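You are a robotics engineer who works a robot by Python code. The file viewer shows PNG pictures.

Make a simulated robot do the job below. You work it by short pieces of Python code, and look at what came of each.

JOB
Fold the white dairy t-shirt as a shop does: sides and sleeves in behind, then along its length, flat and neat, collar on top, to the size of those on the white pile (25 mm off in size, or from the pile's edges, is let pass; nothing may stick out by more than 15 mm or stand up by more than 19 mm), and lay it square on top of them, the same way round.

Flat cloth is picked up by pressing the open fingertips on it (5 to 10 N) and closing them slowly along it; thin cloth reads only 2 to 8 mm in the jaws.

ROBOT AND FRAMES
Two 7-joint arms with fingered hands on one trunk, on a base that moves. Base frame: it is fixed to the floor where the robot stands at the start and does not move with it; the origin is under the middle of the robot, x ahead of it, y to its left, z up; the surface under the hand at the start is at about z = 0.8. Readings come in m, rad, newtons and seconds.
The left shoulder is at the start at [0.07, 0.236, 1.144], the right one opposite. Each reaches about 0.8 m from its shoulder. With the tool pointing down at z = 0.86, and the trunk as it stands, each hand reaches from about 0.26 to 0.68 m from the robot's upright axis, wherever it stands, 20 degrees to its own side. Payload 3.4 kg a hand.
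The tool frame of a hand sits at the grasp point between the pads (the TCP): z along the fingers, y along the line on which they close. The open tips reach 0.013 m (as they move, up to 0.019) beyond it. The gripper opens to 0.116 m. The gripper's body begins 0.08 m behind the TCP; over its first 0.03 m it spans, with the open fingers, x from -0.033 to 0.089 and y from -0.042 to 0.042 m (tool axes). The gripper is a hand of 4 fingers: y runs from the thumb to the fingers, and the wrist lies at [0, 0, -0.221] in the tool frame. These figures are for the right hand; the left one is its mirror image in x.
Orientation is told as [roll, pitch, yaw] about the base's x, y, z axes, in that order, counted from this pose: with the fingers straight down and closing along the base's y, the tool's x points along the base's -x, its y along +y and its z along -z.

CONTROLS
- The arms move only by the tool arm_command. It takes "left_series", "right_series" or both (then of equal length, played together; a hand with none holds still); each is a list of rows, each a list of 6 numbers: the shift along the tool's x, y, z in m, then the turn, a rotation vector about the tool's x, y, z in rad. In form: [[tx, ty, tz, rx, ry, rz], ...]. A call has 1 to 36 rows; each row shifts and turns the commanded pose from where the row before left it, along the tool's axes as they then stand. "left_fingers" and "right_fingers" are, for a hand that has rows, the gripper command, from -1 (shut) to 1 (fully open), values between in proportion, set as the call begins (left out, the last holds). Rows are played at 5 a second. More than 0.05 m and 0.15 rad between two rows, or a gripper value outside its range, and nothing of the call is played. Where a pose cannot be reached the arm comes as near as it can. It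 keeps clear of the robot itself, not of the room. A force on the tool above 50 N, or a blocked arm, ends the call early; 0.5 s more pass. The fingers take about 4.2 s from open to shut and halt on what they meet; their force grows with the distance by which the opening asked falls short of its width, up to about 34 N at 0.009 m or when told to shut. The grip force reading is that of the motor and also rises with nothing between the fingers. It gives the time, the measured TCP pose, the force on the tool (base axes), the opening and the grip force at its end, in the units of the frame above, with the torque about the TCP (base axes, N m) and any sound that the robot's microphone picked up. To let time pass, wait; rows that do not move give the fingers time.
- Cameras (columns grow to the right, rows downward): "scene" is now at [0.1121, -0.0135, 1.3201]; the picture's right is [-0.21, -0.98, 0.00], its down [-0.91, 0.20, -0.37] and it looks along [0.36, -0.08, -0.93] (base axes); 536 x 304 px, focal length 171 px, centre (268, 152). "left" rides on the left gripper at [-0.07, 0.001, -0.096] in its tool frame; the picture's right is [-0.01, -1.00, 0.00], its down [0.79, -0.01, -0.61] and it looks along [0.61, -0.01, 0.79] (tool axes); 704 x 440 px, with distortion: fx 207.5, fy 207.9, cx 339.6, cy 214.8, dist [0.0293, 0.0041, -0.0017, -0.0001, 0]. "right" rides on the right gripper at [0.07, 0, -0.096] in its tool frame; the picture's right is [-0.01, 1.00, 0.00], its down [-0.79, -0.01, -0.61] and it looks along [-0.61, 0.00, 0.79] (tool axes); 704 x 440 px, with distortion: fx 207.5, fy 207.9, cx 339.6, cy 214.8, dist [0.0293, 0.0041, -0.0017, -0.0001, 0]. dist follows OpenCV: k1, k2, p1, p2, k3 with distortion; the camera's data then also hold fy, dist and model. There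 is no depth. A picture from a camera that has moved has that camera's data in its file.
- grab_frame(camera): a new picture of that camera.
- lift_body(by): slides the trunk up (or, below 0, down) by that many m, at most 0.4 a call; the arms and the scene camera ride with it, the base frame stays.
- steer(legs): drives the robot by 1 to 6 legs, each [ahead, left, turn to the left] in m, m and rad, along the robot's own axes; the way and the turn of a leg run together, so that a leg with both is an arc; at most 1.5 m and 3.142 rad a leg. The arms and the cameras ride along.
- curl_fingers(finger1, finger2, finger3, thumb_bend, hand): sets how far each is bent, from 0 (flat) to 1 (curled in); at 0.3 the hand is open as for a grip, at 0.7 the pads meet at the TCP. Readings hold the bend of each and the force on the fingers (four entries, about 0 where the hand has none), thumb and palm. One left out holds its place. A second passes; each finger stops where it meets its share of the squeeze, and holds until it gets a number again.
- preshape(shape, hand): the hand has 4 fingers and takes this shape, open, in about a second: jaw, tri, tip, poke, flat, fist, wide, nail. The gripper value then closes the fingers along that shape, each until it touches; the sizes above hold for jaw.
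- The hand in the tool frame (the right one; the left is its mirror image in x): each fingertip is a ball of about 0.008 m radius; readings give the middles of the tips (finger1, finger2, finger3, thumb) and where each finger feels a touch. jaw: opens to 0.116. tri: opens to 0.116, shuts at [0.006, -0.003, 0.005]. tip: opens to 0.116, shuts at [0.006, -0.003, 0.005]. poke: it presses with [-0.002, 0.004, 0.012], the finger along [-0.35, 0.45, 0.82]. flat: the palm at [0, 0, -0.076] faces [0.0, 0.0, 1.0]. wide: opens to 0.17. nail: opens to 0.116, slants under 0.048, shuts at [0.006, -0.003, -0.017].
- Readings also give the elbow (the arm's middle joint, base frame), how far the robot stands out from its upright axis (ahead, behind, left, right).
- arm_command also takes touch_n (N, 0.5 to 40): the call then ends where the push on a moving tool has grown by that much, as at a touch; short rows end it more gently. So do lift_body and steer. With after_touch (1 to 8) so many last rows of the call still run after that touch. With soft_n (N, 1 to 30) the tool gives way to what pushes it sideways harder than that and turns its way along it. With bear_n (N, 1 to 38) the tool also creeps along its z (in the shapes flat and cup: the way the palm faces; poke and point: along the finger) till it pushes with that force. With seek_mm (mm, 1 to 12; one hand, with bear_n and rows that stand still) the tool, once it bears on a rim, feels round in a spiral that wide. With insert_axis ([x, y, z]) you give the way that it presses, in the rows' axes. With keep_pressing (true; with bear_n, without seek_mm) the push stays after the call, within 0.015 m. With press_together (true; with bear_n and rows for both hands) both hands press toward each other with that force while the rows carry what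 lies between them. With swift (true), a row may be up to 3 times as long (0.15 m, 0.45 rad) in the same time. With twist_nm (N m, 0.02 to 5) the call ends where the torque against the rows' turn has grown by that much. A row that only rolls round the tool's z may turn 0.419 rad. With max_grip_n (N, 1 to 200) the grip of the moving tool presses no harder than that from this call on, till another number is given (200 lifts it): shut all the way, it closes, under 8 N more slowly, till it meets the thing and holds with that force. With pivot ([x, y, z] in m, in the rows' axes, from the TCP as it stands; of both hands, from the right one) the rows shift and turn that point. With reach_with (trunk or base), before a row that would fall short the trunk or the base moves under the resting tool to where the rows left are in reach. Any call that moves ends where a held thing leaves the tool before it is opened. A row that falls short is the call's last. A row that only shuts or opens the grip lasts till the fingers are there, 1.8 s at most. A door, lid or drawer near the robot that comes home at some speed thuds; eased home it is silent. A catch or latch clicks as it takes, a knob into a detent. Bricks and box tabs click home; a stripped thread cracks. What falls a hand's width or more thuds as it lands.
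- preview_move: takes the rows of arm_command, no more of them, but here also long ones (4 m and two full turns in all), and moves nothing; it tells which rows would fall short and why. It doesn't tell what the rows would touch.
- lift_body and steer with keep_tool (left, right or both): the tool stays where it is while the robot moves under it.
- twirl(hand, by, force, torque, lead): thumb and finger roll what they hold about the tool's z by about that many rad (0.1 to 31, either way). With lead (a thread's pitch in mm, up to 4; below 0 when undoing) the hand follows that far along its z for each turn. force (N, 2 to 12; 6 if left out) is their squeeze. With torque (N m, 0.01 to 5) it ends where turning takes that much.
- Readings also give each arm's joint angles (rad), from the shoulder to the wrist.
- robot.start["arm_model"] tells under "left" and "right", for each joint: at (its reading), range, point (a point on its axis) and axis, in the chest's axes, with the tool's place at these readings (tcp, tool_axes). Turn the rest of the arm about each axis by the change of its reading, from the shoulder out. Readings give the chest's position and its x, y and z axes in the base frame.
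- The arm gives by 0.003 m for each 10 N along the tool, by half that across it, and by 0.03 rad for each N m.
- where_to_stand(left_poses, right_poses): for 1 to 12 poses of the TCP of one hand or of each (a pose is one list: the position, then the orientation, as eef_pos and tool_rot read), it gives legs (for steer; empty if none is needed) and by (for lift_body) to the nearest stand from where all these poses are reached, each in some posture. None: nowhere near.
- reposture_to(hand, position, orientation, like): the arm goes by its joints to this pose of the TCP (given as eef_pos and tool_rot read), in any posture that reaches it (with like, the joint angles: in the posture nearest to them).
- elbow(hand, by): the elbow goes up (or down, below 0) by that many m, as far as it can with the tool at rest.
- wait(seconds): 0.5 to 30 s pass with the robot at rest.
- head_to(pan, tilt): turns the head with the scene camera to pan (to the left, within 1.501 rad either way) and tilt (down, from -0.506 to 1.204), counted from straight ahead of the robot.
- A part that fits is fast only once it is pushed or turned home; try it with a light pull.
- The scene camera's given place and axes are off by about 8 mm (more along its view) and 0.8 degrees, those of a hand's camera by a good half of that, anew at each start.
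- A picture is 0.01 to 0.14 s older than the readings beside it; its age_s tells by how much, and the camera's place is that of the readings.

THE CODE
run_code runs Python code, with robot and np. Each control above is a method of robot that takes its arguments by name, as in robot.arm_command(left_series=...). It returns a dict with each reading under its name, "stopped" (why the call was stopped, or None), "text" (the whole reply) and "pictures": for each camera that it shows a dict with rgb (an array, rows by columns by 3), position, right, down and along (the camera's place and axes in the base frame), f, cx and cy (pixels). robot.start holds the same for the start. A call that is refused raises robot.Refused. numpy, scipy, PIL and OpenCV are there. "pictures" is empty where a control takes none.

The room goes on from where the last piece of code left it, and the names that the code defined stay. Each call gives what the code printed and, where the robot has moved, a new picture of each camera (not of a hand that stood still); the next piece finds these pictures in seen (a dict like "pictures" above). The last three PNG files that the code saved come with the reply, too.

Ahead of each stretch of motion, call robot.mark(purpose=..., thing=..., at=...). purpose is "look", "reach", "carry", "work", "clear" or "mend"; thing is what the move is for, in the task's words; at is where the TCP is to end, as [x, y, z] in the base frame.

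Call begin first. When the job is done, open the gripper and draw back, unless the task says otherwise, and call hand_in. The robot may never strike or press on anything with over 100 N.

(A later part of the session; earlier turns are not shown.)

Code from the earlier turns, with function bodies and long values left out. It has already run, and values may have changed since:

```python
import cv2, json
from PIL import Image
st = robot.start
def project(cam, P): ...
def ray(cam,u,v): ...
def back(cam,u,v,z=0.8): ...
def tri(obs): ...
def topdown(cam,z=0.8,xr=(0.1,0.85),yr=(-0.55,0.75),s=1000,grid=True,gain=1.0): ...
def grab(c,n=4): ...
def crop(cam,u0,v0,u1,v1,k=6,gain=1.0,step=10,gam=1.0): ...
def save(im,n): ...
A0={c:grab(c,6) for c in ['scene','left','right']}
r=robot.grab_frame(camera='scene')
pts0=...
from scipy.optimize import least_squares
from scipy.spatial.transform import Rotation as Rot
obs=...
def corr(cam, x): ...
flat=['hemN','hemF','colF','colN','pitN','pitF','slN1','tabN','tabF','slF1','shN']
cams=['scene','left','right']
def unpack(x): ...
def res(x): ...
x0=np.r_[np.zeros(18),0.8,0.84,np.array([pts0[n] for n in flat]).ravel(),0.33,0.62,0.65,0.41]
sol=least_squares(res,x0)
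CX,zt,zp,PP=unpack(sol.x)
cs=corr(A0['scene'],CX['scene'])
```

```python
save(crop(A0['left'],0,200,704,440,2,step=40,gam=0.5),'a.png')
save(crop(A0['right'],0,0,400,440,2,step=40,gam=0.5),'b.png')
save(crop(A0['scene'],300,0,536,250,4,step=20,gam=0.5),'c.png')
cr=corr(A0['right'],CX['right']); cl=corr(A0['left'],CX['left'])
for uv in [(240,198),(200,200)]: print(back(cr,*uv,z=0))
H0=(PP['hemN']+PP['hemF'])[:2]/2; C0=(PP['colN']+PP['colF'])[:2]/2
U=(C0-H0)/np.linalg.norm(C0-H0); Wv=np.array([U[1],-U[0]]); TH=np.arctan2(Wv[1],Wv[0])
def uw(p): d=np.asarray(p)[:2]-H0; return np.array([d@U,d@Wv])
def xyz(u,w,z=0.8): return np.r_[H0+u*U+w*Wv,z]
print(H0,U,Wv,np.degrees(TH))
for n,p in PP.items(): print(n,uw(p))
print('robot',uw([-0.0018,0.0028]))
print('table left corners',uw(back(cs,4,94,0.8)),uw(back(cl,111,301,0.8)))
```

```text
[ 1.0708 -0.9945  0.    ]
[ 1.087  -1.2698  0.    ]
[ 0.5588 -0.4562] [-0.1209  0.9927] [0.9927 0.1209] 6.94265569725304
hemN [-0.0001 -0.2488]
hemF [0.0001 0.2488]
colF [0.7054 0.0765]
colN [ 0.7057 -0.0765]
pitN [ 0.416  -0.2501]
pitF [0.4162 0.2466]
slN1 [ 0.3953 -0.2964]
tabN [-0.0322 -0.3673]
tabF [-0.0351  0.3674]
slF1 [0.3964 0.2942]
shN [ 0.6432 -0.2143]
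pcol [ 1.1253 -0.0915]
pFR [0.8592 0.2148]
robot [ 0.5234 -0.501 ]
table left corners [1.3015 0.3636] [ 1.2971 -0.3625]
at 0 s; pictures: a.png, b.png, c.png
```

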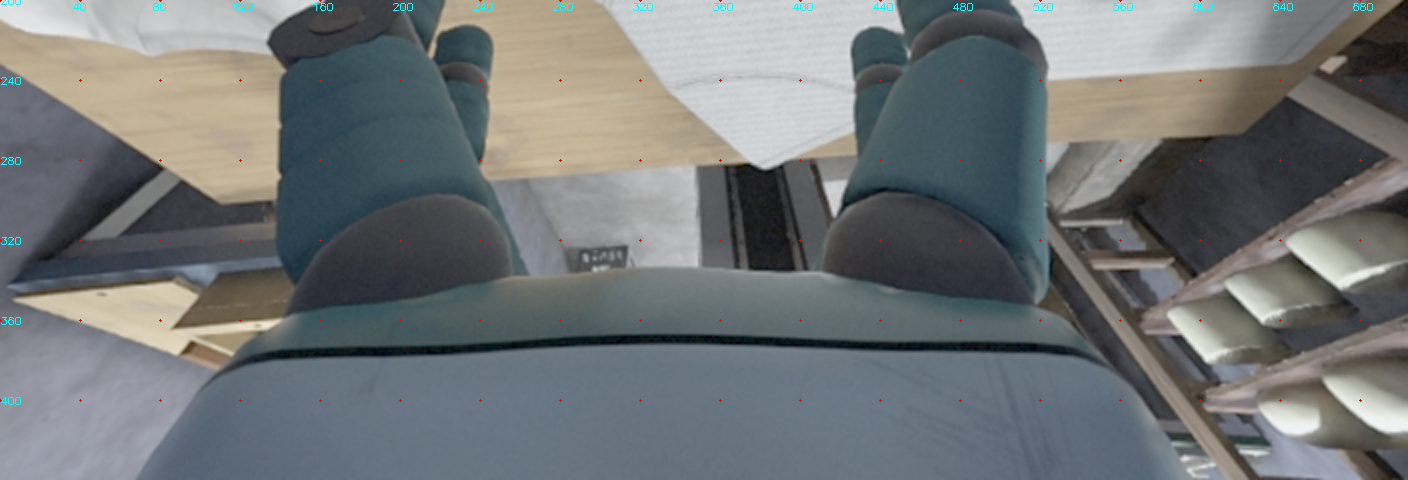

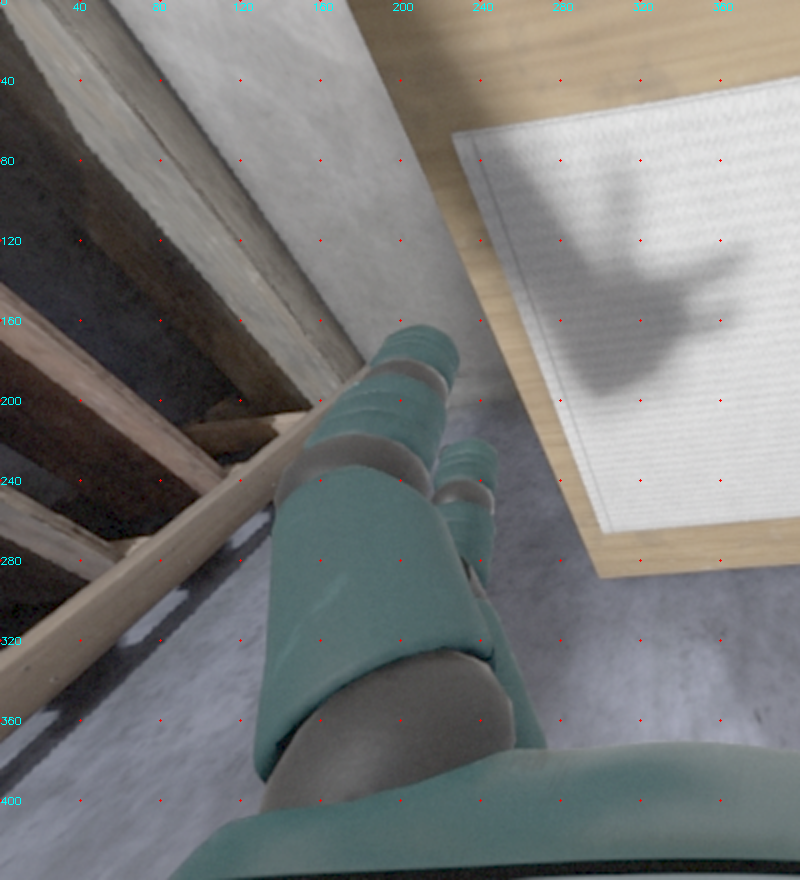

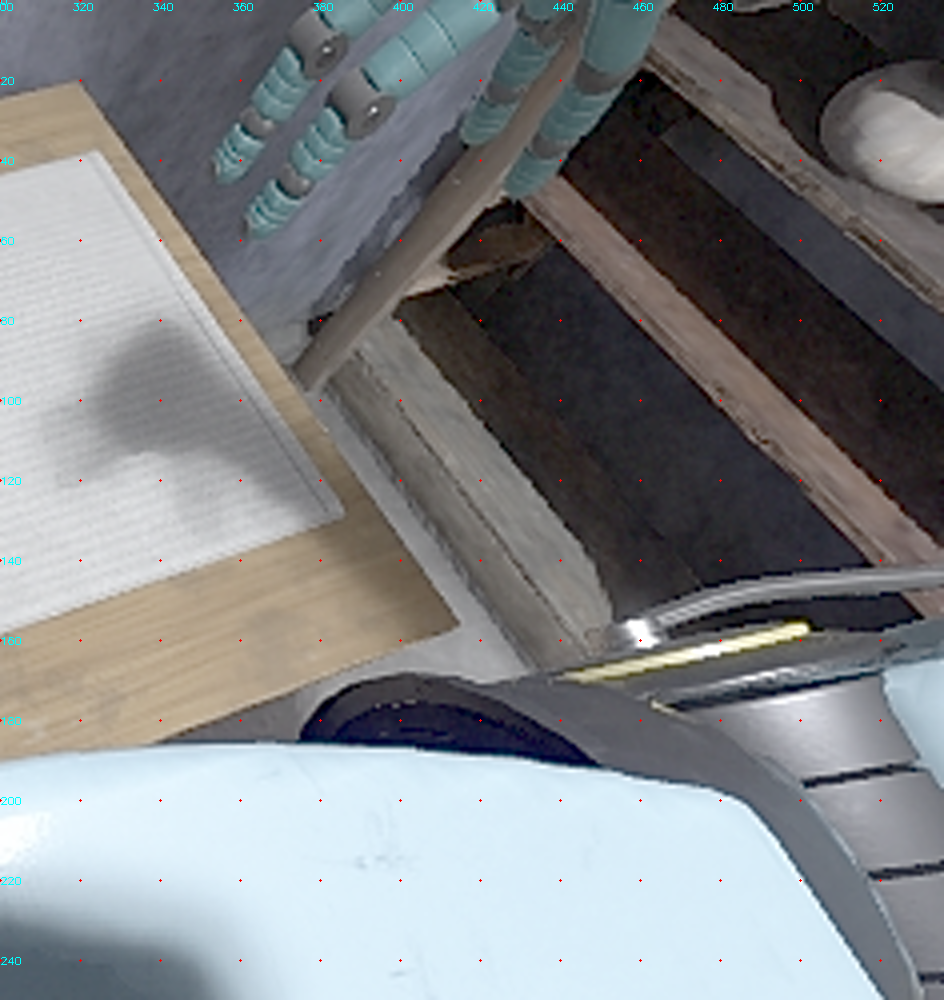

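```python
from scipy.spatial.transform import Slerp
R0=np.diag([-1.,1,-1])
S=dict(st)
def upd(r):
    global S
    S.update({k:v for k,v in r.items() if k!='pictures'}); return r
def rpy2R(a): return Rot.from_euler('xyz',a).as_matrix()@R0
def R2rpy(R): return Rot.from_matrix(R@R0.T).as_euler('xyz')
def pose(h): return np.array(S[h+'_eef_pos'],float),rpy2R(S[h+'_tool_rot'])
def ori(yaw,tilt=0,tdir=0):
    # yaw about z; then fingers tilted by 'tilt' so that they point toward heading tdir
    ax=np.array([np.sin(tdir),-np.cos(tdir),0])
    return Rot.from_rotvec(ax*tilt).as_matrix()@Rot.from_euler('z',yaw).as_matrix()@R0
def rows_from(p,R,poses):
    rows=[]
    for q,Q in poses:
        rows.append([float(a) for a in np.r_[R.T@(q-p),Rot.from_matrix(R.T@Q).as_rotvec()]]); p,R=q,Q
    return rows
def rframe(base):  # base=(x,y,heading)
    return np.array([base[0],base[1],0]),Rot.from_euler('z',base[2]).as_matrix()
def as_if(poses,base):
    t0,B0=rframe(S['robot x, y, heading']); t1,B1=rframe(base)
    return [(t0+B0@B1.T@(p-t1),B0@B1.T@R) for p,R in poses]
def prev(L=None,Rr=None,base=None):
    kw={}
    for h,ps in (('left',L),('right',Rr)):
        if ps is None: continue
        if base is not None: ps=as_if(ps,base)
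        kw[h+'_series']=rows_from(*pose(h),ps)
    r=robot.preview_move(**kw); print(r['text']); return r
def leg_to(x,y,th):
    bx,by,bh=S['robot x, y, heading']; d=Rot.from_euler('z',-bh).as_matrix()[:2,:2]@np.array([x-bx,y-by]); a=th-bh
    if abs(a)<1e-4: return [float(d[0]),float(d[1]),float(a)]
    M=np.array([[np.sin(a),-(1-np.cos(a))],[1-np.cos(a),np.sin(a)]])/a
    v=np.linalg.solve(M,d); return [float(v[0]),float(v[1]),float(a)]
YW=TH+np.pi/2; D=0.17
def stand(u,w,dh=0): return (*xyz(u,w)[:2],TH+dh)
for wr in (-0.68,-0.72):
    L=[(xyz(0.522,-0.328,0.90),ori(YW)),(xyz(0.522,-0.328,0.815),ori(YW)),(xyz(0.522,-0.309-D,0.835),ori(YW)),(xyz(0.522,-0.14-D,0.96),ori(YW)),(xyz(0.522,0.02-D,0.825),ori(YW,0.45,TH+np.pi)),(xyz(0.522,0.05-D,0.88),ori(YW,0.3,TH+np.pi))]
    Rr=[(xyz(0.025,-0.22,0.90),ori(YW)),(xyz(0.025,-0.22,0.815),ori(YW)),(xyz(0.025,-0.2-D,0.835),ori(YW)),(xyz(0.025,-0.14-D,0.87),ori(YW)),(xyz(0.025,-0.08-D,0.825),ori(YW,0.45,TH+np.pi)),(xyz(0.025,-0.05-D,0.88),ori(YW,0.3,TH+np.pi))]
    print(wr); prev(L,Rr,stand(0.274,wr))
for wr in (-0.44,-0.47):
    print('far',wr)
    prev([(xyz(0.522,0.343-D,0.9),ori(YW)),(xyz(0.522,0.343-D,0.812),ori(YW)),(xyz(0.522,-0.03-D,0.825),ori(YW,0.5,TH))],[(xyz(0.025,0.22-D,0.9),ori(YW)),(xyz(0.025,0.22-D,0.812),ori(YW)),(xyz(0.025,0.08-D,0.825),ori(YW,0.5,TH))],stand(0.274,wr))
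```

```text
-0.68
left hand would fall short: row 3, 4 (row 3: joint 4 at its end (1 is at the shoulder); short by 0.085 m and 0.0 rad; another posture of the arm reaches the last pose; with reach_with the robot looks for a place from which the rows are in reach)
right hand would fall short: row 5 (row 5: joint 1, 2 at its end (1 is at the shoulder); short by 0.008 m and 0.052 rad; another posture of the arm reaches the last pose; with reach_with the robot looks for a place from which the rows are in reach)
left fingertips at the last pose, as now bent (base frame): [[0.493, 0.269, 0.895], [0.493, 0.231, 0.895], [0.619, 0.23, 0.856], [0.62, 0.268, 0.856]]
right fingertips at the last pose, as now bent (base frame): [[0.392, -0.266, 0.895], [0.392, -0.228, 0.895], [0.518, -0.228, 0.857], [0.518, -0.266, 0.857]]
-0.72
left hand would fall short: row 3, 4, 5, 6 (row 3: joint 4 at its end (1 is at the shoulder); short by 0.046 m and 0.0 rad; no clear posture reaches the last pose from here; it does with the base 0.1 m ahead and 0.0 to the left; it does with the tool turned by [0.0, -0.262, 0.0] rad about the base axes; with reach_with the robot looks for a place from which the rows are in reach)
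right hand would fall short: row 5, 6 (row 5: joint 1, 2 at its end (1 is at the shoulder); short by 0.022 m and 0.122 rad; another posture of the arm reaches the last pose; with reach_with the robot looks for a place from which the rows are in reach)
left fingertips at the last pose, as now bent (base frame): [[0.533, 0.269, 0.895], [0.533, 0.231, 0.895], [0.659, 0.23, 0.856], [0.66, 0.268, 0.856]]
right fingertips at the last pose, as now bent (base frame): [[0.432, -0.266, 0.896], [0.432, -0.228, 0.896], [0.558, -0.228, 0.857], [0.558, -0.266, 0.857]]
far -0.44
left hand would fall short: row 3 (row 3: joint 4 at its end (1 is at the shoulder); short by 0.113 m and 0.157 rad; the last pose is in reach with the trunk moved by 0.15 m; with reach_with the robot looks for a place from which the rows are in reach)
right hand would fall short: row 3 (row 3: joint 4 at its end (1 is at the shoulder); short by 0.019 m and 0.07 rad; the last pose is in reach with the trunk moved by 0.05 m; with reach_with the robot looks for a place from which the rows are in reach)
left fingertips at the last pose, as now bent (base frame): [[0.183, 0.27, 0.789], [0.182, 0.232, 0.789], [0.298, 0.231, 0.852], [0.298, 0.269, 0.852]]
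right fingertips at the last pose, as now bent (base frame): [[0.291, -0.266, 0.789], [0.291, -0.228, 0.789], [0.407, -0.228, 0.853], [0.407, -0.266, 0.853]]
far -0.47
left hand would fall short: row 3 (row 3: joint 4 at its end (1 is at the shoulder); short by 0.088 m and 0.122 rad; the last pose is in reach with the trunk moved by 0.1 m; with reach_with the robot looks for a place from which the rows are in reach)
right hand would fall short: row 2 (row 2: joint 1, 2 at its end (1 is at the shoulder); short by 0.01 m and 0.0 rad; another posture of the arm reaches the last pose; with reach_with the robot looks for a place from which the rows are in reach)
left fingertips at the last pose, as now bent (base frame): [[0.213, 0.27, 0.789], [0.212, 0.232, 0.789], [0.328, 0.231, 0.852], [0.328, 0.269, 0.852]]
right fingertips at the last pose, as now bent (base frame): [[0.321, -0.266, 0.789], [0.321, -0.228, 0.789], [0.437, -0.228, 0.853], [0.437, -0.266, 0.853]]
at 0 s; pictures: scene
```

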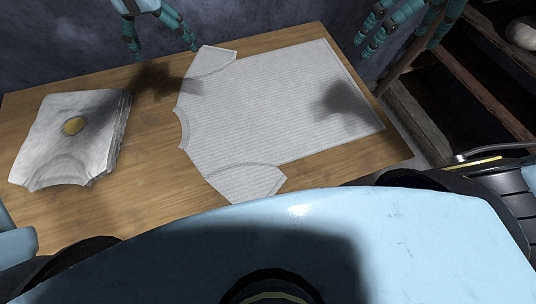

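```python
AM=st['arm_model']
def fk(h,q,full=False):
    m=AM[h]; R=np.eye(3); t=np.zeros(3); pts=[];axs=[]
    for i in range(7):
        a=np.array(m['axis'][i]);a=a/np.linalg.norm(a);p=np.array(m['point'][i])
        pts.append(R@p+t);axs.append(R@a)
        Ri=Rot.from_rotvec(a*(q[i]-m['at'][i])).as_matrix()
        t=R@(p-Ri@p)+t;R=R@Ri
    P=R@np.array(m['tcp'])+t; Q=R@np.array(m['tool_axes']).T
    return (P,Q,np.array(pts),np.array(axs)) if full else (P,Q)
def ik(h,p,R,q0,iters=60,margin=0.05):
    q=np.array(q0,float); rg=np.array(AM[h]['range']); lo,hi=rg[:,0]+margin,rg[:,1]-margin
    for _ in range(iters):
        P,Q,pts,axs=fk(h,q,True)
        e=np.r_[p-P,0.3*Rot.from_matrix(R@Q.T).as_rotvec()]
        if np.linalg.norm(e)<3e-4: break
        J=np.vstack([np.cross(axs,P-pts).T,0.3*axs.T])
        free=np.ones(7,bool)
        for k in range(3):
            Jf=J*free; dq=Jf.T@np.linalg.solve(Jf@Jf.T+1e-4*np.eye(6),e)
            bad=((q<=lo+1e-6)&(dq<0))|((q>=hi-1e-6)&(dq>0))
            if not (bad&free).any(): break
            free&=~bad
        n=np.abs(dq).max(); q=np.clip(q+dq*min(1,0.3/max(n,1e-9)),lo,hi)
    P,Q=fk(h,q); return q,np.linalg.norm(p-P),np.linalg.norm(Rot.from_matrix(R@Q.T).as_rotvec())
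def to_chest(p,R,base,zc):
    t,B=rframe(base); return B.T@(p-t)-np.array([0.0046,-0.0035,zc]),B.T@R
for h in AM:
    for q4 in (0.035,0.5,1.0,2.0,2.51):
        q=np.array(AM[h]['at']);q[3]=q4; pts=fk(h,q,True)[2]; print(h,q4,np.linalg.norm(pts[5]-pts[1]))
qL=np.array(AM['left']['at'])
# mirror posture for the right arm
for q0 in ([1.892,0.501,1.684,1.297,1.311,1.689,0.777],[1.892,0.501,1.684,1.297,-1.311,1.689,0.777],[1.892,0.501,-1.684,1.297,-1.311,1.689,0.777],[1.892,0.501,1.684,1.297,1.311,-1.689,0.777]):
    P,Q,pts,_=fk('right',q0,True); print(P,R2rpy(Q),pts[3])
```

```text
left 0.035 0.577999884580572
left 0.5 0.573353604660105
left 1.0 0.5340732461550658
left 2.0 0.3608459867747422
left 2.51 0.23536760469009574
right 0.035 0.5780138956998649
right 0.5 0.5733800436423103
right 1.0 0.5341110410797034
right 2.0 0.36089699364069533
right 2.51 0.2354180911051007
[ 0.2866 -0.6334 -0.1847] [ 0.2742  0.1381 -0.9402] [ 0.2828 -0.3918  0.0694]
[ 0.1304 -0.6753  0.2084] [-2.7478  0.4743 -2.5398] [ 0.2828 -0.3918  0.0694]
[ 0.5393 -0.1467 -0.1002] [-0.0013  0.0012  1.5889] [ 0.3088 -0.3417  0.078 ]
[ 0.2335 -0.7008  0.2466] [ 3.1186 -0.1039  0.5853] [ 0.2828 -0.3918  0.0694]
at 0 s; pictures: none, as the robot has not moved
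```

```python
def as_if(poses,base,dz=0):
    t0,B0=rframe(S['robot x, y, heading']); t1,B1=rframe(base)
    return [(t0+B0@B1.T@(p-t1)-np.array([0,0,dz]),B0@B1.T@R) for p,R in poses]
def prev(L=None,Rr=None,base=None,dz=0):
    kw={}
    for h,ps in (('left',L),('right',Rr)):
        if ps is None: continue
        if base is not None: ps=as_if(ps,base,dz)
        kw[h+'_series']=rows_from(*pose(h),ps)
    r=robot.preview_move(**kw); print('\n'.join(l for l in r['text'].split('\n') if 'fingertips' not in l)); return r
def near_path(u,w0,wf,D,t0=0.3,t1=0.35,n=8):
    r=wf-w0; ps=[(xyz(u,w0-0.02,0.90),ori(YW)),(xyz(u,w0-0.02,0.815),ori(YW))]
    for s in (0.33,0.66,1): ps.append((xyz(u,w0-D*s,0.835),ori(YW,t0*s,TH+np.pi)))
    for a in np.linspace(0,np.pi,n+1)[1:]:
        ps.append((xyz(u,wf-D-r*np.cos(a),0.83+0.8*r*np.sin(a)),ori(YW,t0+(t1-t0)*a/np.pi,TH+np.pi)))
    return ps
def chk(h,ps,base,zc,q0,v=False):
    q=np.array(q0);worst=0;out=[]
    for p,R in ps:
        q,e,ea=ik(h,*to_chest(p,R,base,zc),q); out.append(round(e*1000))
        if v: print(q,fk(h,q,True)[2][3])
    return out
qm=[1.892,0.501,-1.684,1.297,-1.311,1.689,0.777]
Lp=near_path(0.522,-0.309,-0.14,D); Rp=near_path(0.025,-0.2,-0.14,D)
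for dz in (0,0.05,0.1):
    for wr in (-0.66,-0.68,-0.70):
        print(dz,wr,chk('left',Lp,stand(0.274,wr),1.144+dz,qm),chk('right',Rp,stand(0.274,wr),1.144+dz,qm))
chk('right',Rp,stand(0.274,-0.67),1.144+0.1,qm,True)
for dz,wr in ((0.1,-0.67),(0.08,-0.68),(0.12,-0.66)):
    print(dz,wr);prev(Lp,Rp,stand(0.274,wr),dz)
```

```text
0 -0.66 [0, 0, 0, 11, 31, 33, 13, 0, 0, 0, 0, 0, 0] [0, 0, 0, 0, 0, 0, 0, 0, 0, 0, 0, 0, 0]
0 -0.68 [0, 0, 0, 0, 19, 21, 0, 0, 0, 0, 0, 0, 0] [0, 0, 0, 0, 0, 0, 0, 0, 0, 0, 0, 0, 0]
0 -0.7 [0, 0, 0, 0, 7, 8, 0, 0, 0, 0, 0, 0, 0] [0, 0, 0, 0, 0, 0, 0, 0, 0, 0, 0, 0, 0]
0.05 -0.66 [0, 0, 0, 0, 12, 21, 8, 0, 0, 0, 0, 0, 0] [0, 0, 0, 0, 0, 0, 0, 0, 0, 0, 0, 0, 0]
0.05 -0.68 [0, 0, 0, 0, 2, 10, 0, 0, 0, 0, 0, 0, 0] [0, 0, 0, 0, 0, 0, 0, 0, 0, 0, 0, 0, 0]
0.05 -0.7 [0, 0, 0, 0, 0, 0, 0, 0, 0, 0, 0, 0, 4] [0, 0, 0, 0, 0, 0, 0, 0, 0, 0, 0, 0, 0]
0.1 -0.66 [0, 0, 0, 0, 0, 3, 0, 0, 0, 0, 0, 0, 0] [0, 0, 0, 0, 0, 0, 0, 0, 0, 0, 0, 0, 0]
0.1 -0.68 [0, 0, 0, 0, 0, 0, 0, 0, 0, 0, 0, 0, 1] [0, 0, 0, 0, 0, 0, 0, 0, 0, 0, 0, 0, 0]
0.1 -0.7 [0, 0, 0, 0, 0, 0, 0, 0, 0, 0, 0, 0, 19] [0, 0, 0, 0, 0, 0, 0, 0, 0, 0, 0, 0, 0]
[ 1.5585  0.9694 -1.9409  1.8324 -1.6785  1.2067  0.8836] [ 0.2439 -0.4458 -0.0117]
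[ 1.395   0.8606 -2.0021  1.6648 -1.7604  1.0255  0.8822] [ 0.2603 -0.4259 -0.0456]
[ 1.4355  0.9218 -2.0034  1.7718 -1.691   1.1253  0.8814] [ 0.2501 -0.4376 -0.0361]
[ 1.4319  0.9947 -2.0359  1.9073 -1.6803  1.1695  0.9266] [ 0.2344 -0.4509 -0.0355]
[ 1.4171  1.0617 -2.0744  2.0303 -1.6742  1.2039  0.9689] [ 0.2186 -0.4621 -0.0366]
[ 1.4448  1.0709 -2.0588  2.0393 -1.6412  1.2392  0.9582] [ 0.2177 -0.4634 -0.0318]
[ 1.4772  1.0633 -2.0331  2.0182 -1.589   1.2827  0.9323] [ 0.2208 -0.462  -0.0264]
[ 1.4974  1.0304 -2.0071  1.956  -1.5347  1.3171  0.8929] [ 0.229  -0.4566 -0.0232]
[ 1.5015  0.9777 -1.9858  1.8608 -1.4875  1.3395  0.8432] [ 0.2407 -0.4476 -0.0228]
[ 1.4889  0.9135 -1.9713  1.7456 -1.4514  1.3491  0.7877] [ 0.2538 -0.4358 -0.0256]
[ 1.4619  0.8472 -1.9634  1.6262 -1.4268  1.3466  0.7323] [ 0.2659 -0.4229 -0.0318]
[ 1.425   0.7884 -1.9615  1.5196 -1.4127  1.333   0.6843] [ 0.2752 -0.4107 -0.0406]
[ 1.3844  0.7455 -1.965   1.4427 -1.4086  1.3099  0.6513] [ 0.2805 -0.4015 -0.0505]
0.1 -0.67
right hand would fall short: row 2, 3, 4, 11, 12, 13 (row 2: joint 1, 2 at its end (1 is at the shoulder); short by 0.044 m and 0.0 rad; another posture of the arm reaches the last pose; with reach_with the robot looks for a place from which the rows are in reach)
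0.08 -0.68
right hand would fall short: row 2, 11, 12, 13 (row 2: joint 1, 2 at its end (1 is at the shoulder); short by 0.031 m and 0.0 rad; another posture of the arm reaches the last pose; with reach_with the robot looks for a place from which the rows are in reach)
0.12 -0.66
right hand would fall short: row 2, 3, 4, 5, 6, 10, 11, 12, 13 (row 2: joint 1, 2 at its end (1 is at the shoulder); short by 0.058 m and 0.0 rad; another posture of the arm reaches the last pose; with reach_with the robot looks for a place from which the rows are in reach)
at 0 s; pictures: scene
```

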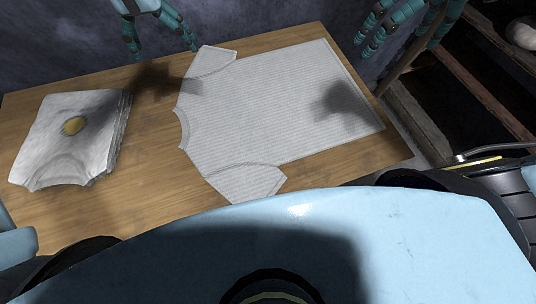

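```python
def brief(r,hs=('left','right')):
    upd(r); print('t',r.get('t'),'stopped',r['stopped'],'base',S['robot x, y, heading'],uw(S['robot x, y, heading']),'chest z',S['chest position'][2])
    for h in hs:
        print(h,'uw',uw(S[h+'_eef_pos']),'z',S[h+'_eef_pos'][2],'rot',S[h+'_tool_rot'],'F',S[h+'_wrist_force'],'open',S[h+'_opening'],'grip',S[h+'_grip_force'],'ff',S[h+'_finger forces'])
def mark(p,t,at): robot.mark(purpose=p,thing=t,at=[float(a) for a in at])
mark('reach','near sleeve and hem corner of the white dairy t-shirt',xyz(0.522,-0.328,0.90))
leg=leg_to(*stand(0.274,-0.68)); print(leg)
r=robot.steer(legs=[leg]); brief(r)
r=robot.lift_body(by=0.085); brief(r); print(r['text'])
```

```text
[-0.16329726075867815, -0.2601538818098875, 0.1241722007494082]
t 2.5 stopped None base [-0.1488, -0.2714, 0.126] [ 0.2689 -0.6801] chest z 1.1441
left uw [ 0.4169 -0.1365] z 1.0423 rot [0.004, 0.003, 0.127] F [0.2, -0.7, 0.2] open 0.1159 grip 0.1 ff [0.0, 0.0, 0.0, 0.0, 0.0, 0.0]
right uw [-0.0389 -0.3163] z 1.1164 rot [0.002, 0.002, 0.127] F [-0.5, 0.2, 0.1] open 0.1159 grip 0.1 ff [0.0, 0.0, 0.0, 0.1, 0.0, 0.0]
t 4.2 stopped None base [-0.1488, -0.2715, 0.126] [ 0.2688 -0.6801] chest z 1.2291
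left uw [ 0.4179 -0.1361] z 1.1259 rot [0.002, 0.005, 0.127] F [0.2, -0.3, 0.0] open 0.1159 grip 0.0 ff [0.0, 0.0, 0.0, 0.1, 0.0, 0.0]
right uw [-0.0383 -0.3152] z 1.2009 rot [0.002, 0.004, 0.127] F [-0.2, -0.2, -0.2] open 0.1159 grip 0.0 ff [0.1, 0.0, 0.1, 0.0, 0.0, 0.1]
t: 4.2
left_eef_pos: [0.3732, -0.0578, 1.1259]
left_tool_rot: [0.002, 0.005, 0.127]
left_wrist_force: [0.2, -0.3, 0.0]
left_moment: [0.04, 0.02, 0.01]
left_opening: 0.1159
left_grip_force: 0.0
left_shape: jaw
left_bend: [0.3, 0.3, 0.3, 0.3]
left_finger forces: [0.0, 0.0, 0.0, 0.1, 0.0, 0.0]
left_fingertips: [[-0.0193, 0.0657, 0.0053], [0.0197, 0.0655, 0.0054], [0.0201, -0.0654, 0.0045], [-0.0192, -0.0663, 0.0052]]
left_joint angles: [1.895, 0.503, -1.688, 1.3, -1.307, 1.688, -0.775]
left_elbow: [0.117, 0.107, 1.307]
right_eef_pos: [0.2505, -0.5323, 1.2009]
right_tool_rot: [0.002, 0.004, 0.127]
right_wrist_force: [-0.2, -0.2, -0.2]
right_moment: [0.03, -0.05, 0.0]
right_opening: 0.1159
right_grip_force: 0.0
right_shape: jaw
right_bend: [0.3, 0.3, 0.3, 0.3]
right_finger forces: [0.1, 0.0, 0.1, 0.0, 0.0, 0.1]
right_fingertips: [[0.019, 0.0663, 0.0047], [-0.0194, 0.0663, 0.0051], [-0.0198, -0.0653, 0.005], [0.0189, -0.0661, 0.0051]]
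right_joint angles: [0.084, 2.306, 0.251, 2.025, -0.77, 1.517, 2.066]
right_elbow: [-0.011, -0.694, 1.419]
trunk travel left (down, up): [-0.736, 0.204]
robot x, y, heading: [-0.1488, -0.2715, 0.126]
stands out: [0.64, 0.26, 0.41, 0.51]
chest position: [-0.1443, -0.2736, 1.2291]
chest axes: [[0.9919, 0.1273, -0.0027], [-0.1273, 0.9919, 0.0005], [0.0027, -0.0002, 1.0]]
head pan, tilt: [-0.213, 1.194]
at 4 s; pictures: scene, right, left
```

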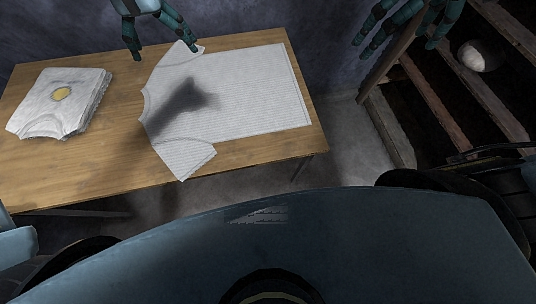

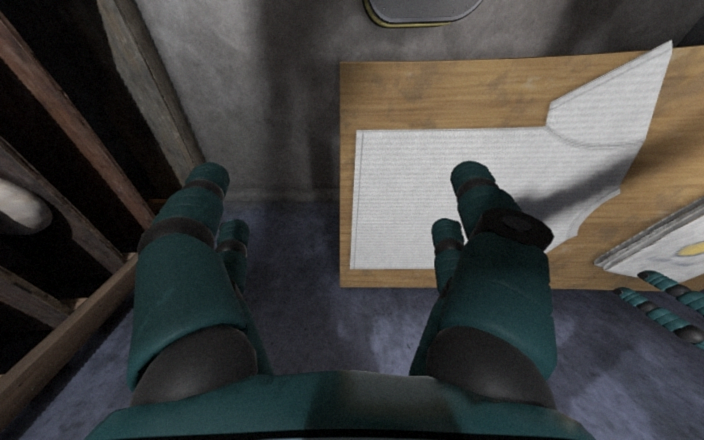

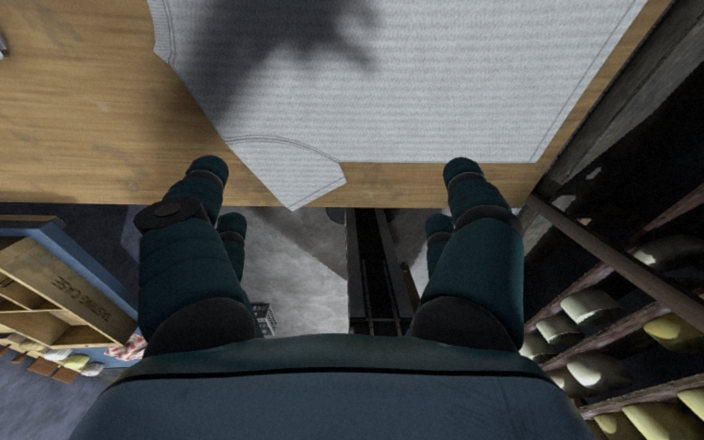

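```python
def cam(c,n=4): return corr(grab(c,n),CX[c])
def tdu(cm,z=0.801,ur=(-0.1,1.3),wr=(-0.45,0.42),s=1000,gain=1.0,gam=1.0,step=0.05,marks=()):
    ws=np.arange(wr[1],wr[0],-1/s); us=np.arange(ur[1],ur[0],-1/s)
    UU,WW=np.meshgrid(us,ws)
    P=np.stack([H0[0]+UU*U[0]+WW*Wv[0],H0[1]+UU*U[1]+WW*Wv[1],np.full_like(UU,z)],-1)
    uv=np.nan_to_num(project(cm,P),nan=-10).astype(np.float32)
    out=cv2.remap(cm['rgb'],uv[...,0]-0.5,uv[...,1]-0.5,cv2.INTER_CUBIC)
    out=np.clip(255*(out.astype(float)*gain/255)**gam,0,255).astype(np.uint8).copy()
    for w in np.arange(np.ceil(wr[0]/step)*step,wr[1],step):
        r=int(round((wr[1]-w)*s))
        for u in np.arange(np.ceil(ur[0]/step)*step,ur[1],step):
            cv2.drawMarker(out,(int(round((ur[1]-u)*s)),r),(255,0,0),cv2.MARKER_CROSS,5,1)
        cv2.putText(out,'%.2f'%w,(2,r+4),cv2.FONT_HERSHEY_SIMPLEX,0.4,(0,255,255),1)
    for u in np.arange(np.ceil(ur[0]/step)*step,ur[1],step):
        cv2.putText(out,'%.2f'%u,(int(round((ur[1]-u)*s))-15,12),cv2.FONT_HERSHEY_SIMPLEX,0.38,(0,255,255),1)
    for m in marks: cv2.circle(out,(int(round((ur[1]-m[0])*s)),int(round((wr[1]-m[1])*s))),max(3,int(m[2]*s)) if len(m)>2 else 4,(0,255,0),1)
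    return out
A1={c:cam(c,5) for c in cams}
mk=[uw(p) for n,p in PP.items() if n in flat]
save(tdu(A1['scene'],marks=mk),'a.png');save(tdu(A1['left'],marks=mk,wr=(-0.45,0.1)),'b.png');save(tdu(A1['right'],marks=mk),'c.png')
print('leg foot',uw(back(A1['scene'],292,182,0)))
for z in (0.05,0.15,0.25): print('base',z,[uw(back(A1['right'],*p,z)) for p in ((400,27),(365,5),(480,5))])
```

```text
leg foot [-0.0032 -0.3277]
base 0.05 [array([ 0.2283, -0.4678]), array([ 0.0693, -0.5341]), array([ 0.5461, -0.5256])]
base 0.15 [array([ 0.2069, -0.4609]), array([ 0.0607, -0.5219]), array([ 0.4992, -0.5141])]
base 0.25 [array([ 0.1855, -0.4541]), array([ 0.052 , -0.5097]), array([ 0.4522, -0.5026])]
at 4 s; pictures: a.png, b.png, c.png
```

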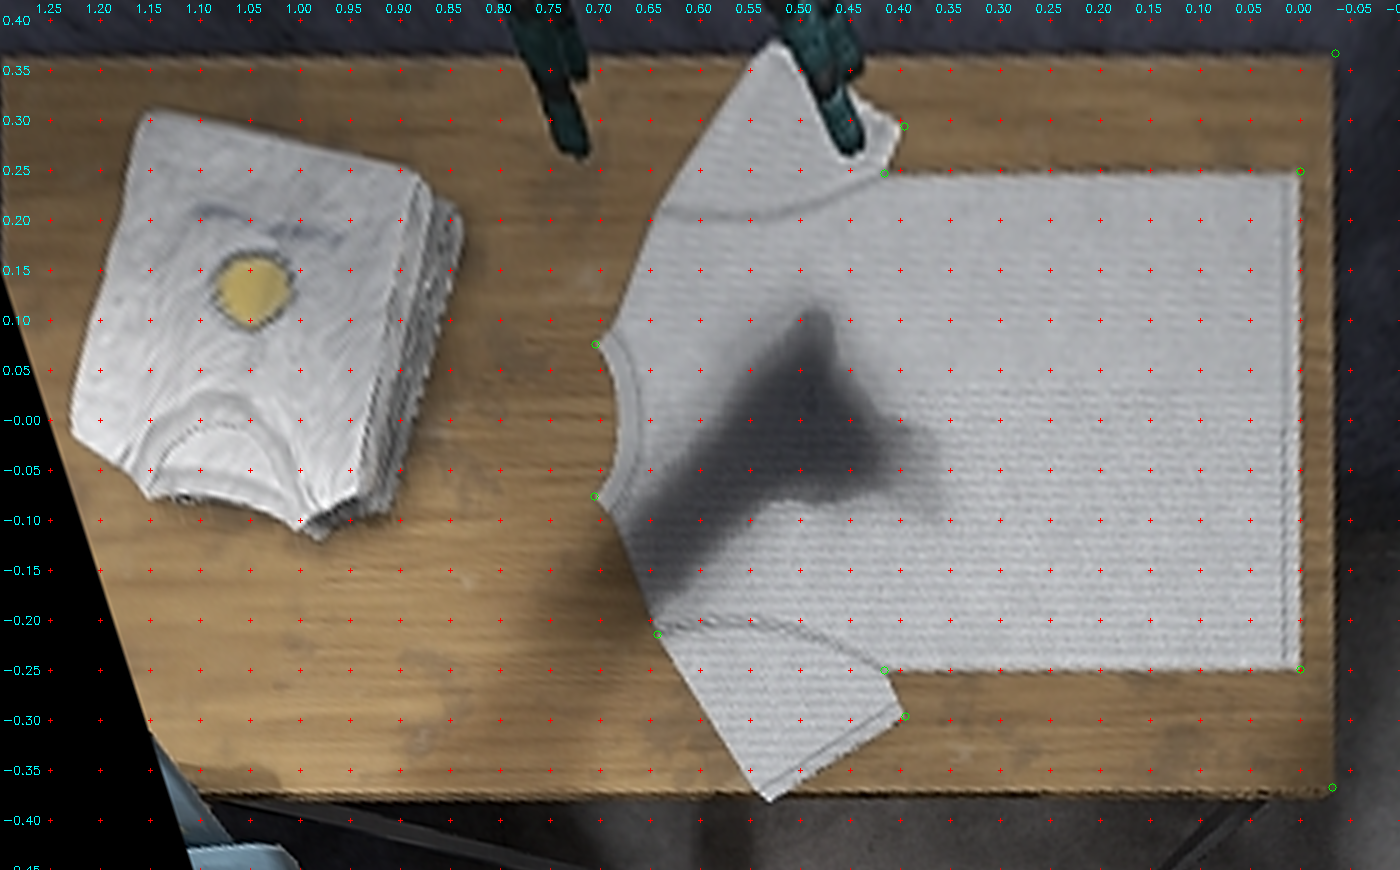

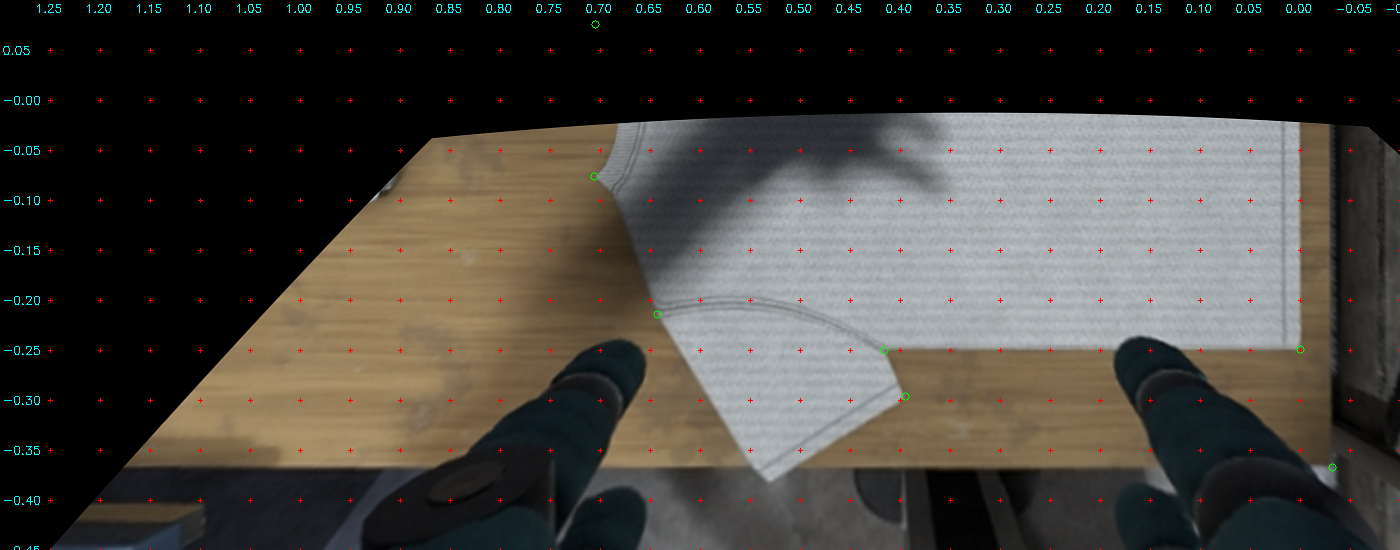

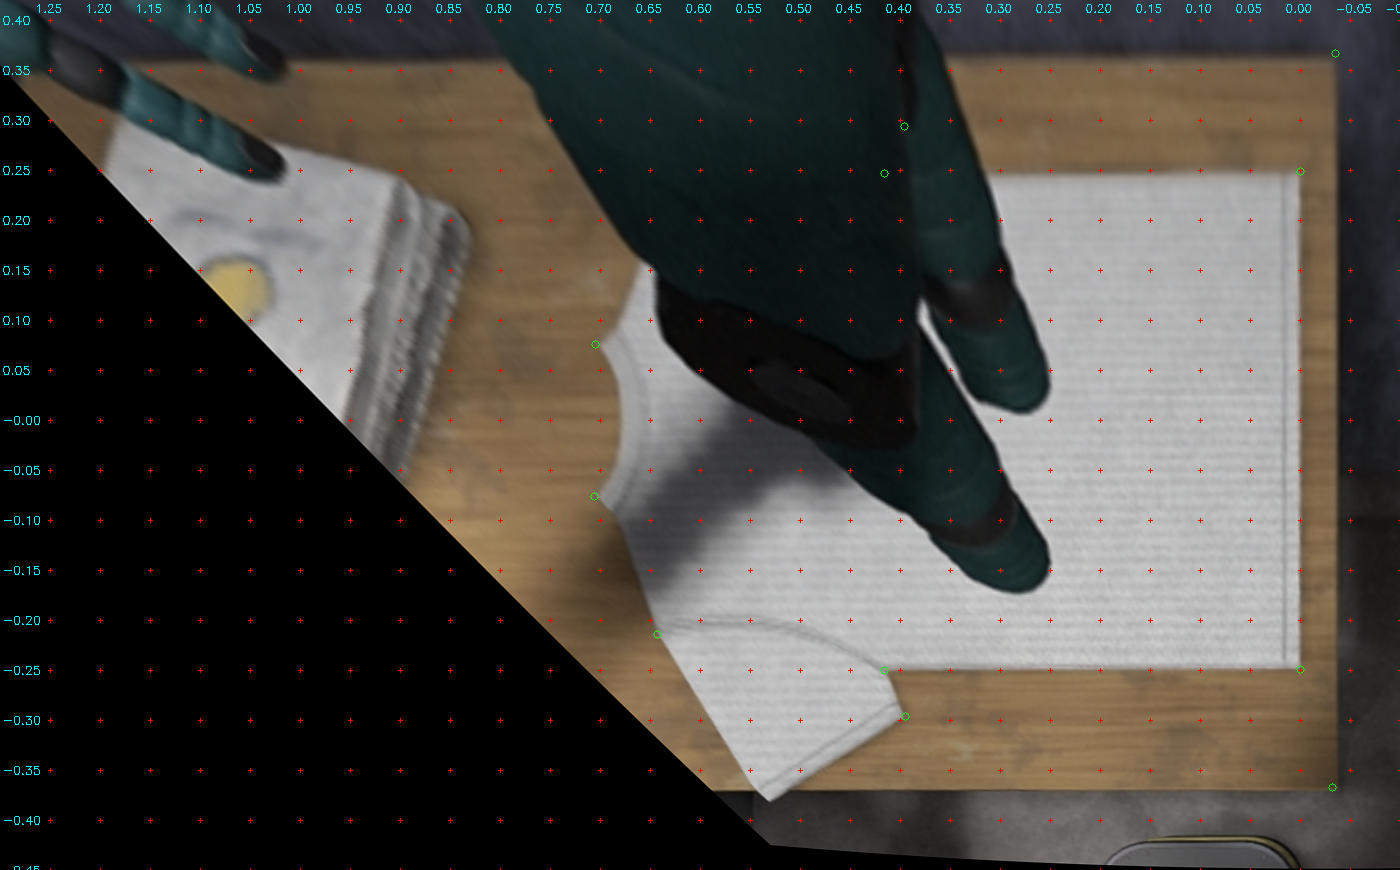

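```python
def gv(o): return float(2*o/0.116-1)
def resample(ps,n,ease=True,wrot=0.33,param=None):
    P=np.array([p for p,R in ps]); Rs=Rot.from_matrix(np.array([R for p,R in ps]))
    if param is None:
        d=np.maximum(np.linalg.norm(np.diff(P,axis=0),axis=1),wrot*(Rs[:-1].inv()*Rs[1:]).magnitude())+1e-9
        param=np.r_[0,np.cumsum(d)]
    s=np.array(param,float);s=s/s[-1]
    t=np.linspace(0,1,n+1)[1:]
    if ease: t=0.5*t+0.5*(1-np.cos(np.pi*t))/2
    t=np.clip(t,0,1); sl=Slerp(s,Rs)
    return [(np.array([np.interp(a,s,P[:,k]) for k in range(3)]),sl(a).as_matrix()) for a in t]
def plen(ps,wrot=0.33):
    return sum(max(np.linalg.norm(a[0]-b[0]),wrot*Rot.from_matrix(a[1].T@b[1]).magnitude()) for a,b in zip(ps[:-1],ps[1:]))
def go(L=None,Rr=None,lf=None,rf=None,step=0.03,n=None,sync=False,hold=0,ease=True,dry=False,**kw):
    paths={h:[pose(h)]+list(ps) for h,ps in (('left',L),('right',Rr)) if ps is not None}
    if n is None: n=max(2,int(np.ceil(max(plen(p) for p in paths.values())/step)))
    param=None
    if sync:
        ds=[[plen([a,b]) for a,b in zip(p[:-1],p[1:])] for p in paths.values()]
        param=np.r_[0,np.cumsum(np.max(ds,0)+1e-9)]
    for h,p in paths.items():
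        kw[h+'_series']=rows_from(*pose(h),resample(p,n,ease,param=param))+[[0.]*6]*hold
    if dry:
        r=robot.preview_move(**{k:v for k,v in kw.items() if k.endswith('series')}); print(n,'\n'.join(l for l in r['text'].split('\n') if 'fingertips' not in l)); return r
    if lf is not None: kw['left_fingers']=lf
    if rf is not None: kw['right_fingers']=rf
    r=robot.arm_command(**kw); brief(r,list(paths))
    ex=[l for l in r['text'].split('\n') if not any(l.startswith(k) for k in ('t:','left_','right_','trunk','robot x','stands','chest','head'))]
    if ex: print(ex)
    return r
pR=xyz(0.025,-0.221,0.89); pL=xyz(0.524,-0.33,0.89)
mark('reach','near hem corner of the white dairy t-shirt',pR)
r=robot.reposture_to(hand='right',position=list(map(float,pR)),orientation=[0,0,float(YW)],like=[1.5585,0.9694,-1.9409,1.8324,-1.6785,1.2067,0.8836]); brief(r); print(S['right_joint angles'])
mark('reach','near sleeve of the white dairy t-shirt',pL)
r=go(L=[(pL,ori(YW))],lf=gv(0.036),step=0.035)
print(S['left_joint angles'],S['left_fingertips'])
```

```text
t 7.8 stopped None base [-0.1488, -0.2715, 0.126] [ 0.2688 -0.6801] chest z 1.2277
left uw [ 0.4177 -0.1359] z 1.1269 rot [0.002, 0.005, 0.127] F [-0.1, -0.5, 0.2] open 0.1159 grip 0.1 ff [0.0, 0.1, 0.0, 0.1, 0.0, 0.1]
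right uw [ 0.025  -0.2206] z 0.8893 rot [-0.002, -0.002, 1.686] F [0.1, 0.2, 0.6] open 0.1159 grip 0.1 ff [0.0, 0.0, 0.1, 0.0, 0.1, 0.1]
[1.539, 0.967, -1.888, 1.819, -1.679, 1.239, 0.885]
t 12.0 stopped None base [-0.1488, -0.2715, 0.126] [ 0.2688 -0.6801] chest z 1.2282
left uw [ 0.5248 -0.3302] z 0.8894 rot [-0.004, -0.002, 1.693] F [0.3, -0.4, 0.7] open 0.0355 grip 0.0 ff [0.0, 0.0, 0.0, 0.1, 0.0, 0.0]
["left joints allow a turn about the tool's z of: [4.014, -1.92]"]
[1.604, 1.248, -2.032, 2.251, -1.848, 1.232, 1.044] [[-0.0191, 0.026, 0.0046], [0.0194, 0.0256, 0.0051], [0.0186, -0.0258, 0.0052], [-0.019, -0.0264, 0.0051]]
at 12 s; pictures: scene, right, left
```

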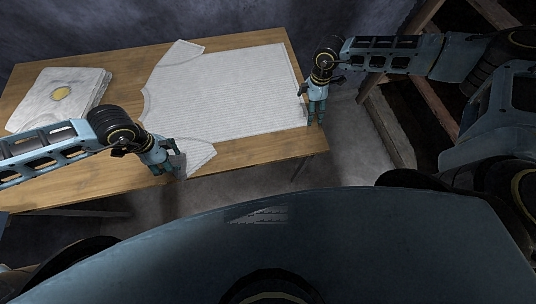

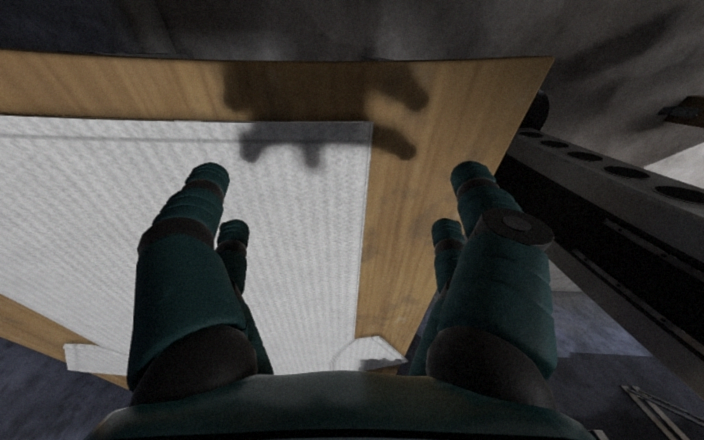

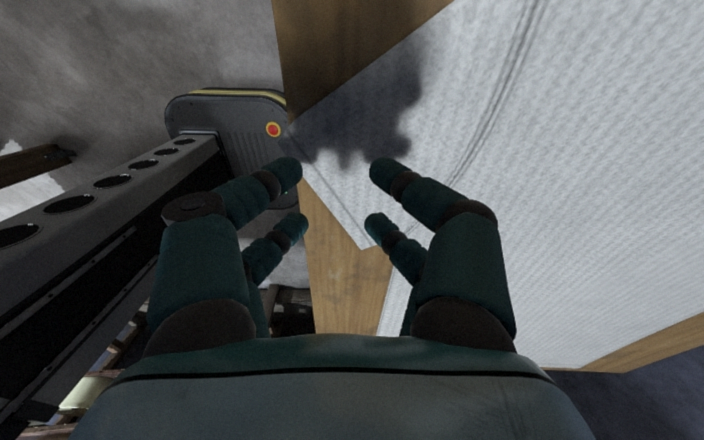

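```python
A2={c:cam(c,4) for c in cams}
tl=[(0.524+a,-0.33+b,0.008) for a in (-0.019,0.019) for b in (-0.026,0.026)]
tr=[(0.025+a,-0.219+b,0.008) for a in (-0.019,0.019) for b in (-0.026,0.026)]
save(np.hstack([tdu(A2['left'],ur=(0.42,0.62),wr=(-0.42,-0.22),s=3500,step=0.02,marks=tl,gam=0.7),tdu(A2['right'],ur=(-0.06,0.14),wr=(-0.32,-0.12),s=3500,step=0.02,marks=tr,gam=0.7)]),'a.png')
```

```text
at 12 s; pictures: a.png
```

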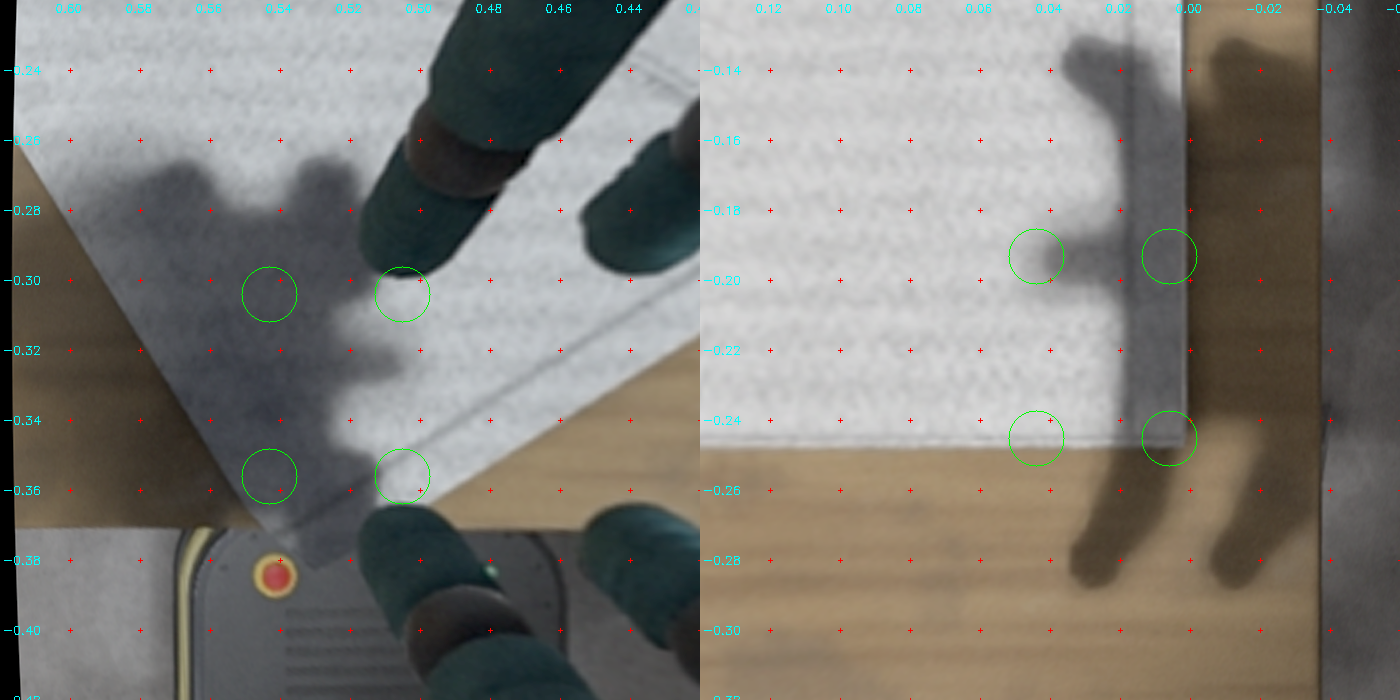

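```python
mark('reach','near sleeve and hem corner of the white dairy t-shirt',xyz(0.524,-0.331,0.814))
r=go(L=[(xyz(0.524,-0.331,0.823),ori(YW))],Rr=[(xyz(0.027,-0.216,0.823),ori(YW))],rf=gv(0.036),n=13)
Z6=[[0.]*6]
r=robot.arm_command(left_series=Z6*6,right_series=Z6*6,bear_n=6); brief(r); print(r['text'][-400:])
print(S['left_fingertips'],S['right_fingertips'])
```

```text
t 15.0 stopped None base [-0.1488, -0.2715, 0.126] [ 0.2688 -0.6801] chest z 1.2289
left uw [ 0.5231 -0.332 ] z 0.8236 rot [0.002, 0.007, 1.691] F [0.1, -0.5, 0.8] open 0.0355 grip 0.1 ff [0.0, 0.1, 0.1, 0.0, 0.0, 0.1]
right uw [ 0.0269 -0.2166] z 0.8229 rot [0.002, 0.0, 1.686] F [0.2, -0.2, 0.8] open 0.0353 grip 0.0 ff [0.0, 0.0, 0.1, 0.1, 0.0, 0.0]
["left joints allow a turn about the tool's z of: [4.189, -1.92]", "right joints allow a turn about the tool's z of: [2.094, -3.84]"]
t 16.5 stopped None base [-0.1488, -0.2715, 0.126] [ 0.2688 -0.6801] chest z 1.229
left uw [ 0.5231 -0.3317] z 0.8151 rot [0.0, 0.007, 1.693] F [0.1, -0.2, 2.6] open 0.0355 grip 0.1 ff [0.0, 0.0, 0.1, 0.1, 0.0, 0.0]
right uw [ 0.0268 -0.2168] z 0.8161 rot [0.002, 0.0, 1.688] F [-0.3, 0.0, 1.9] open 0.0353 grip 0.0 ff [0.0, 0.0, 0.0, 0.1, 0.1, 0.0]
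turn about the tool's z of: [4.189, -1.92]
right joints allow a turn about the tool's z of: [2.094, -3.84]
trunk travel left (down, up): [-0.736, 0.204]
robot x, y, heading: [-0.1488, -0.2715, 0.126]
stands out: [0.52, 0.26, 0.54, 0.5]
chest position: [-0.1447, -0.2727, 1.229]
chest axes: [[0.9919, 0.1274, -0.0024], [-0.1274, 0.9919, -0.0002], [0.0023, 0.0005, 1.0]]
head pan, tilt: [-0.213, 1.194]
[[-0.0191, 0.026, 0.0046], [0.0194, 0.0256, 0.0051], [0.0186, -0.0258, 0.0052], [-0.019, -0.0264, 0.0051]] [[0.0186, 0.026, 0.0054], [-0.0182, 0.026, 0.0051], [-0.0197, -0.0259, 0.0058], [0.0188, -0.0262, 0.0042]]
at 17 s; pictures: scene, right, left
```

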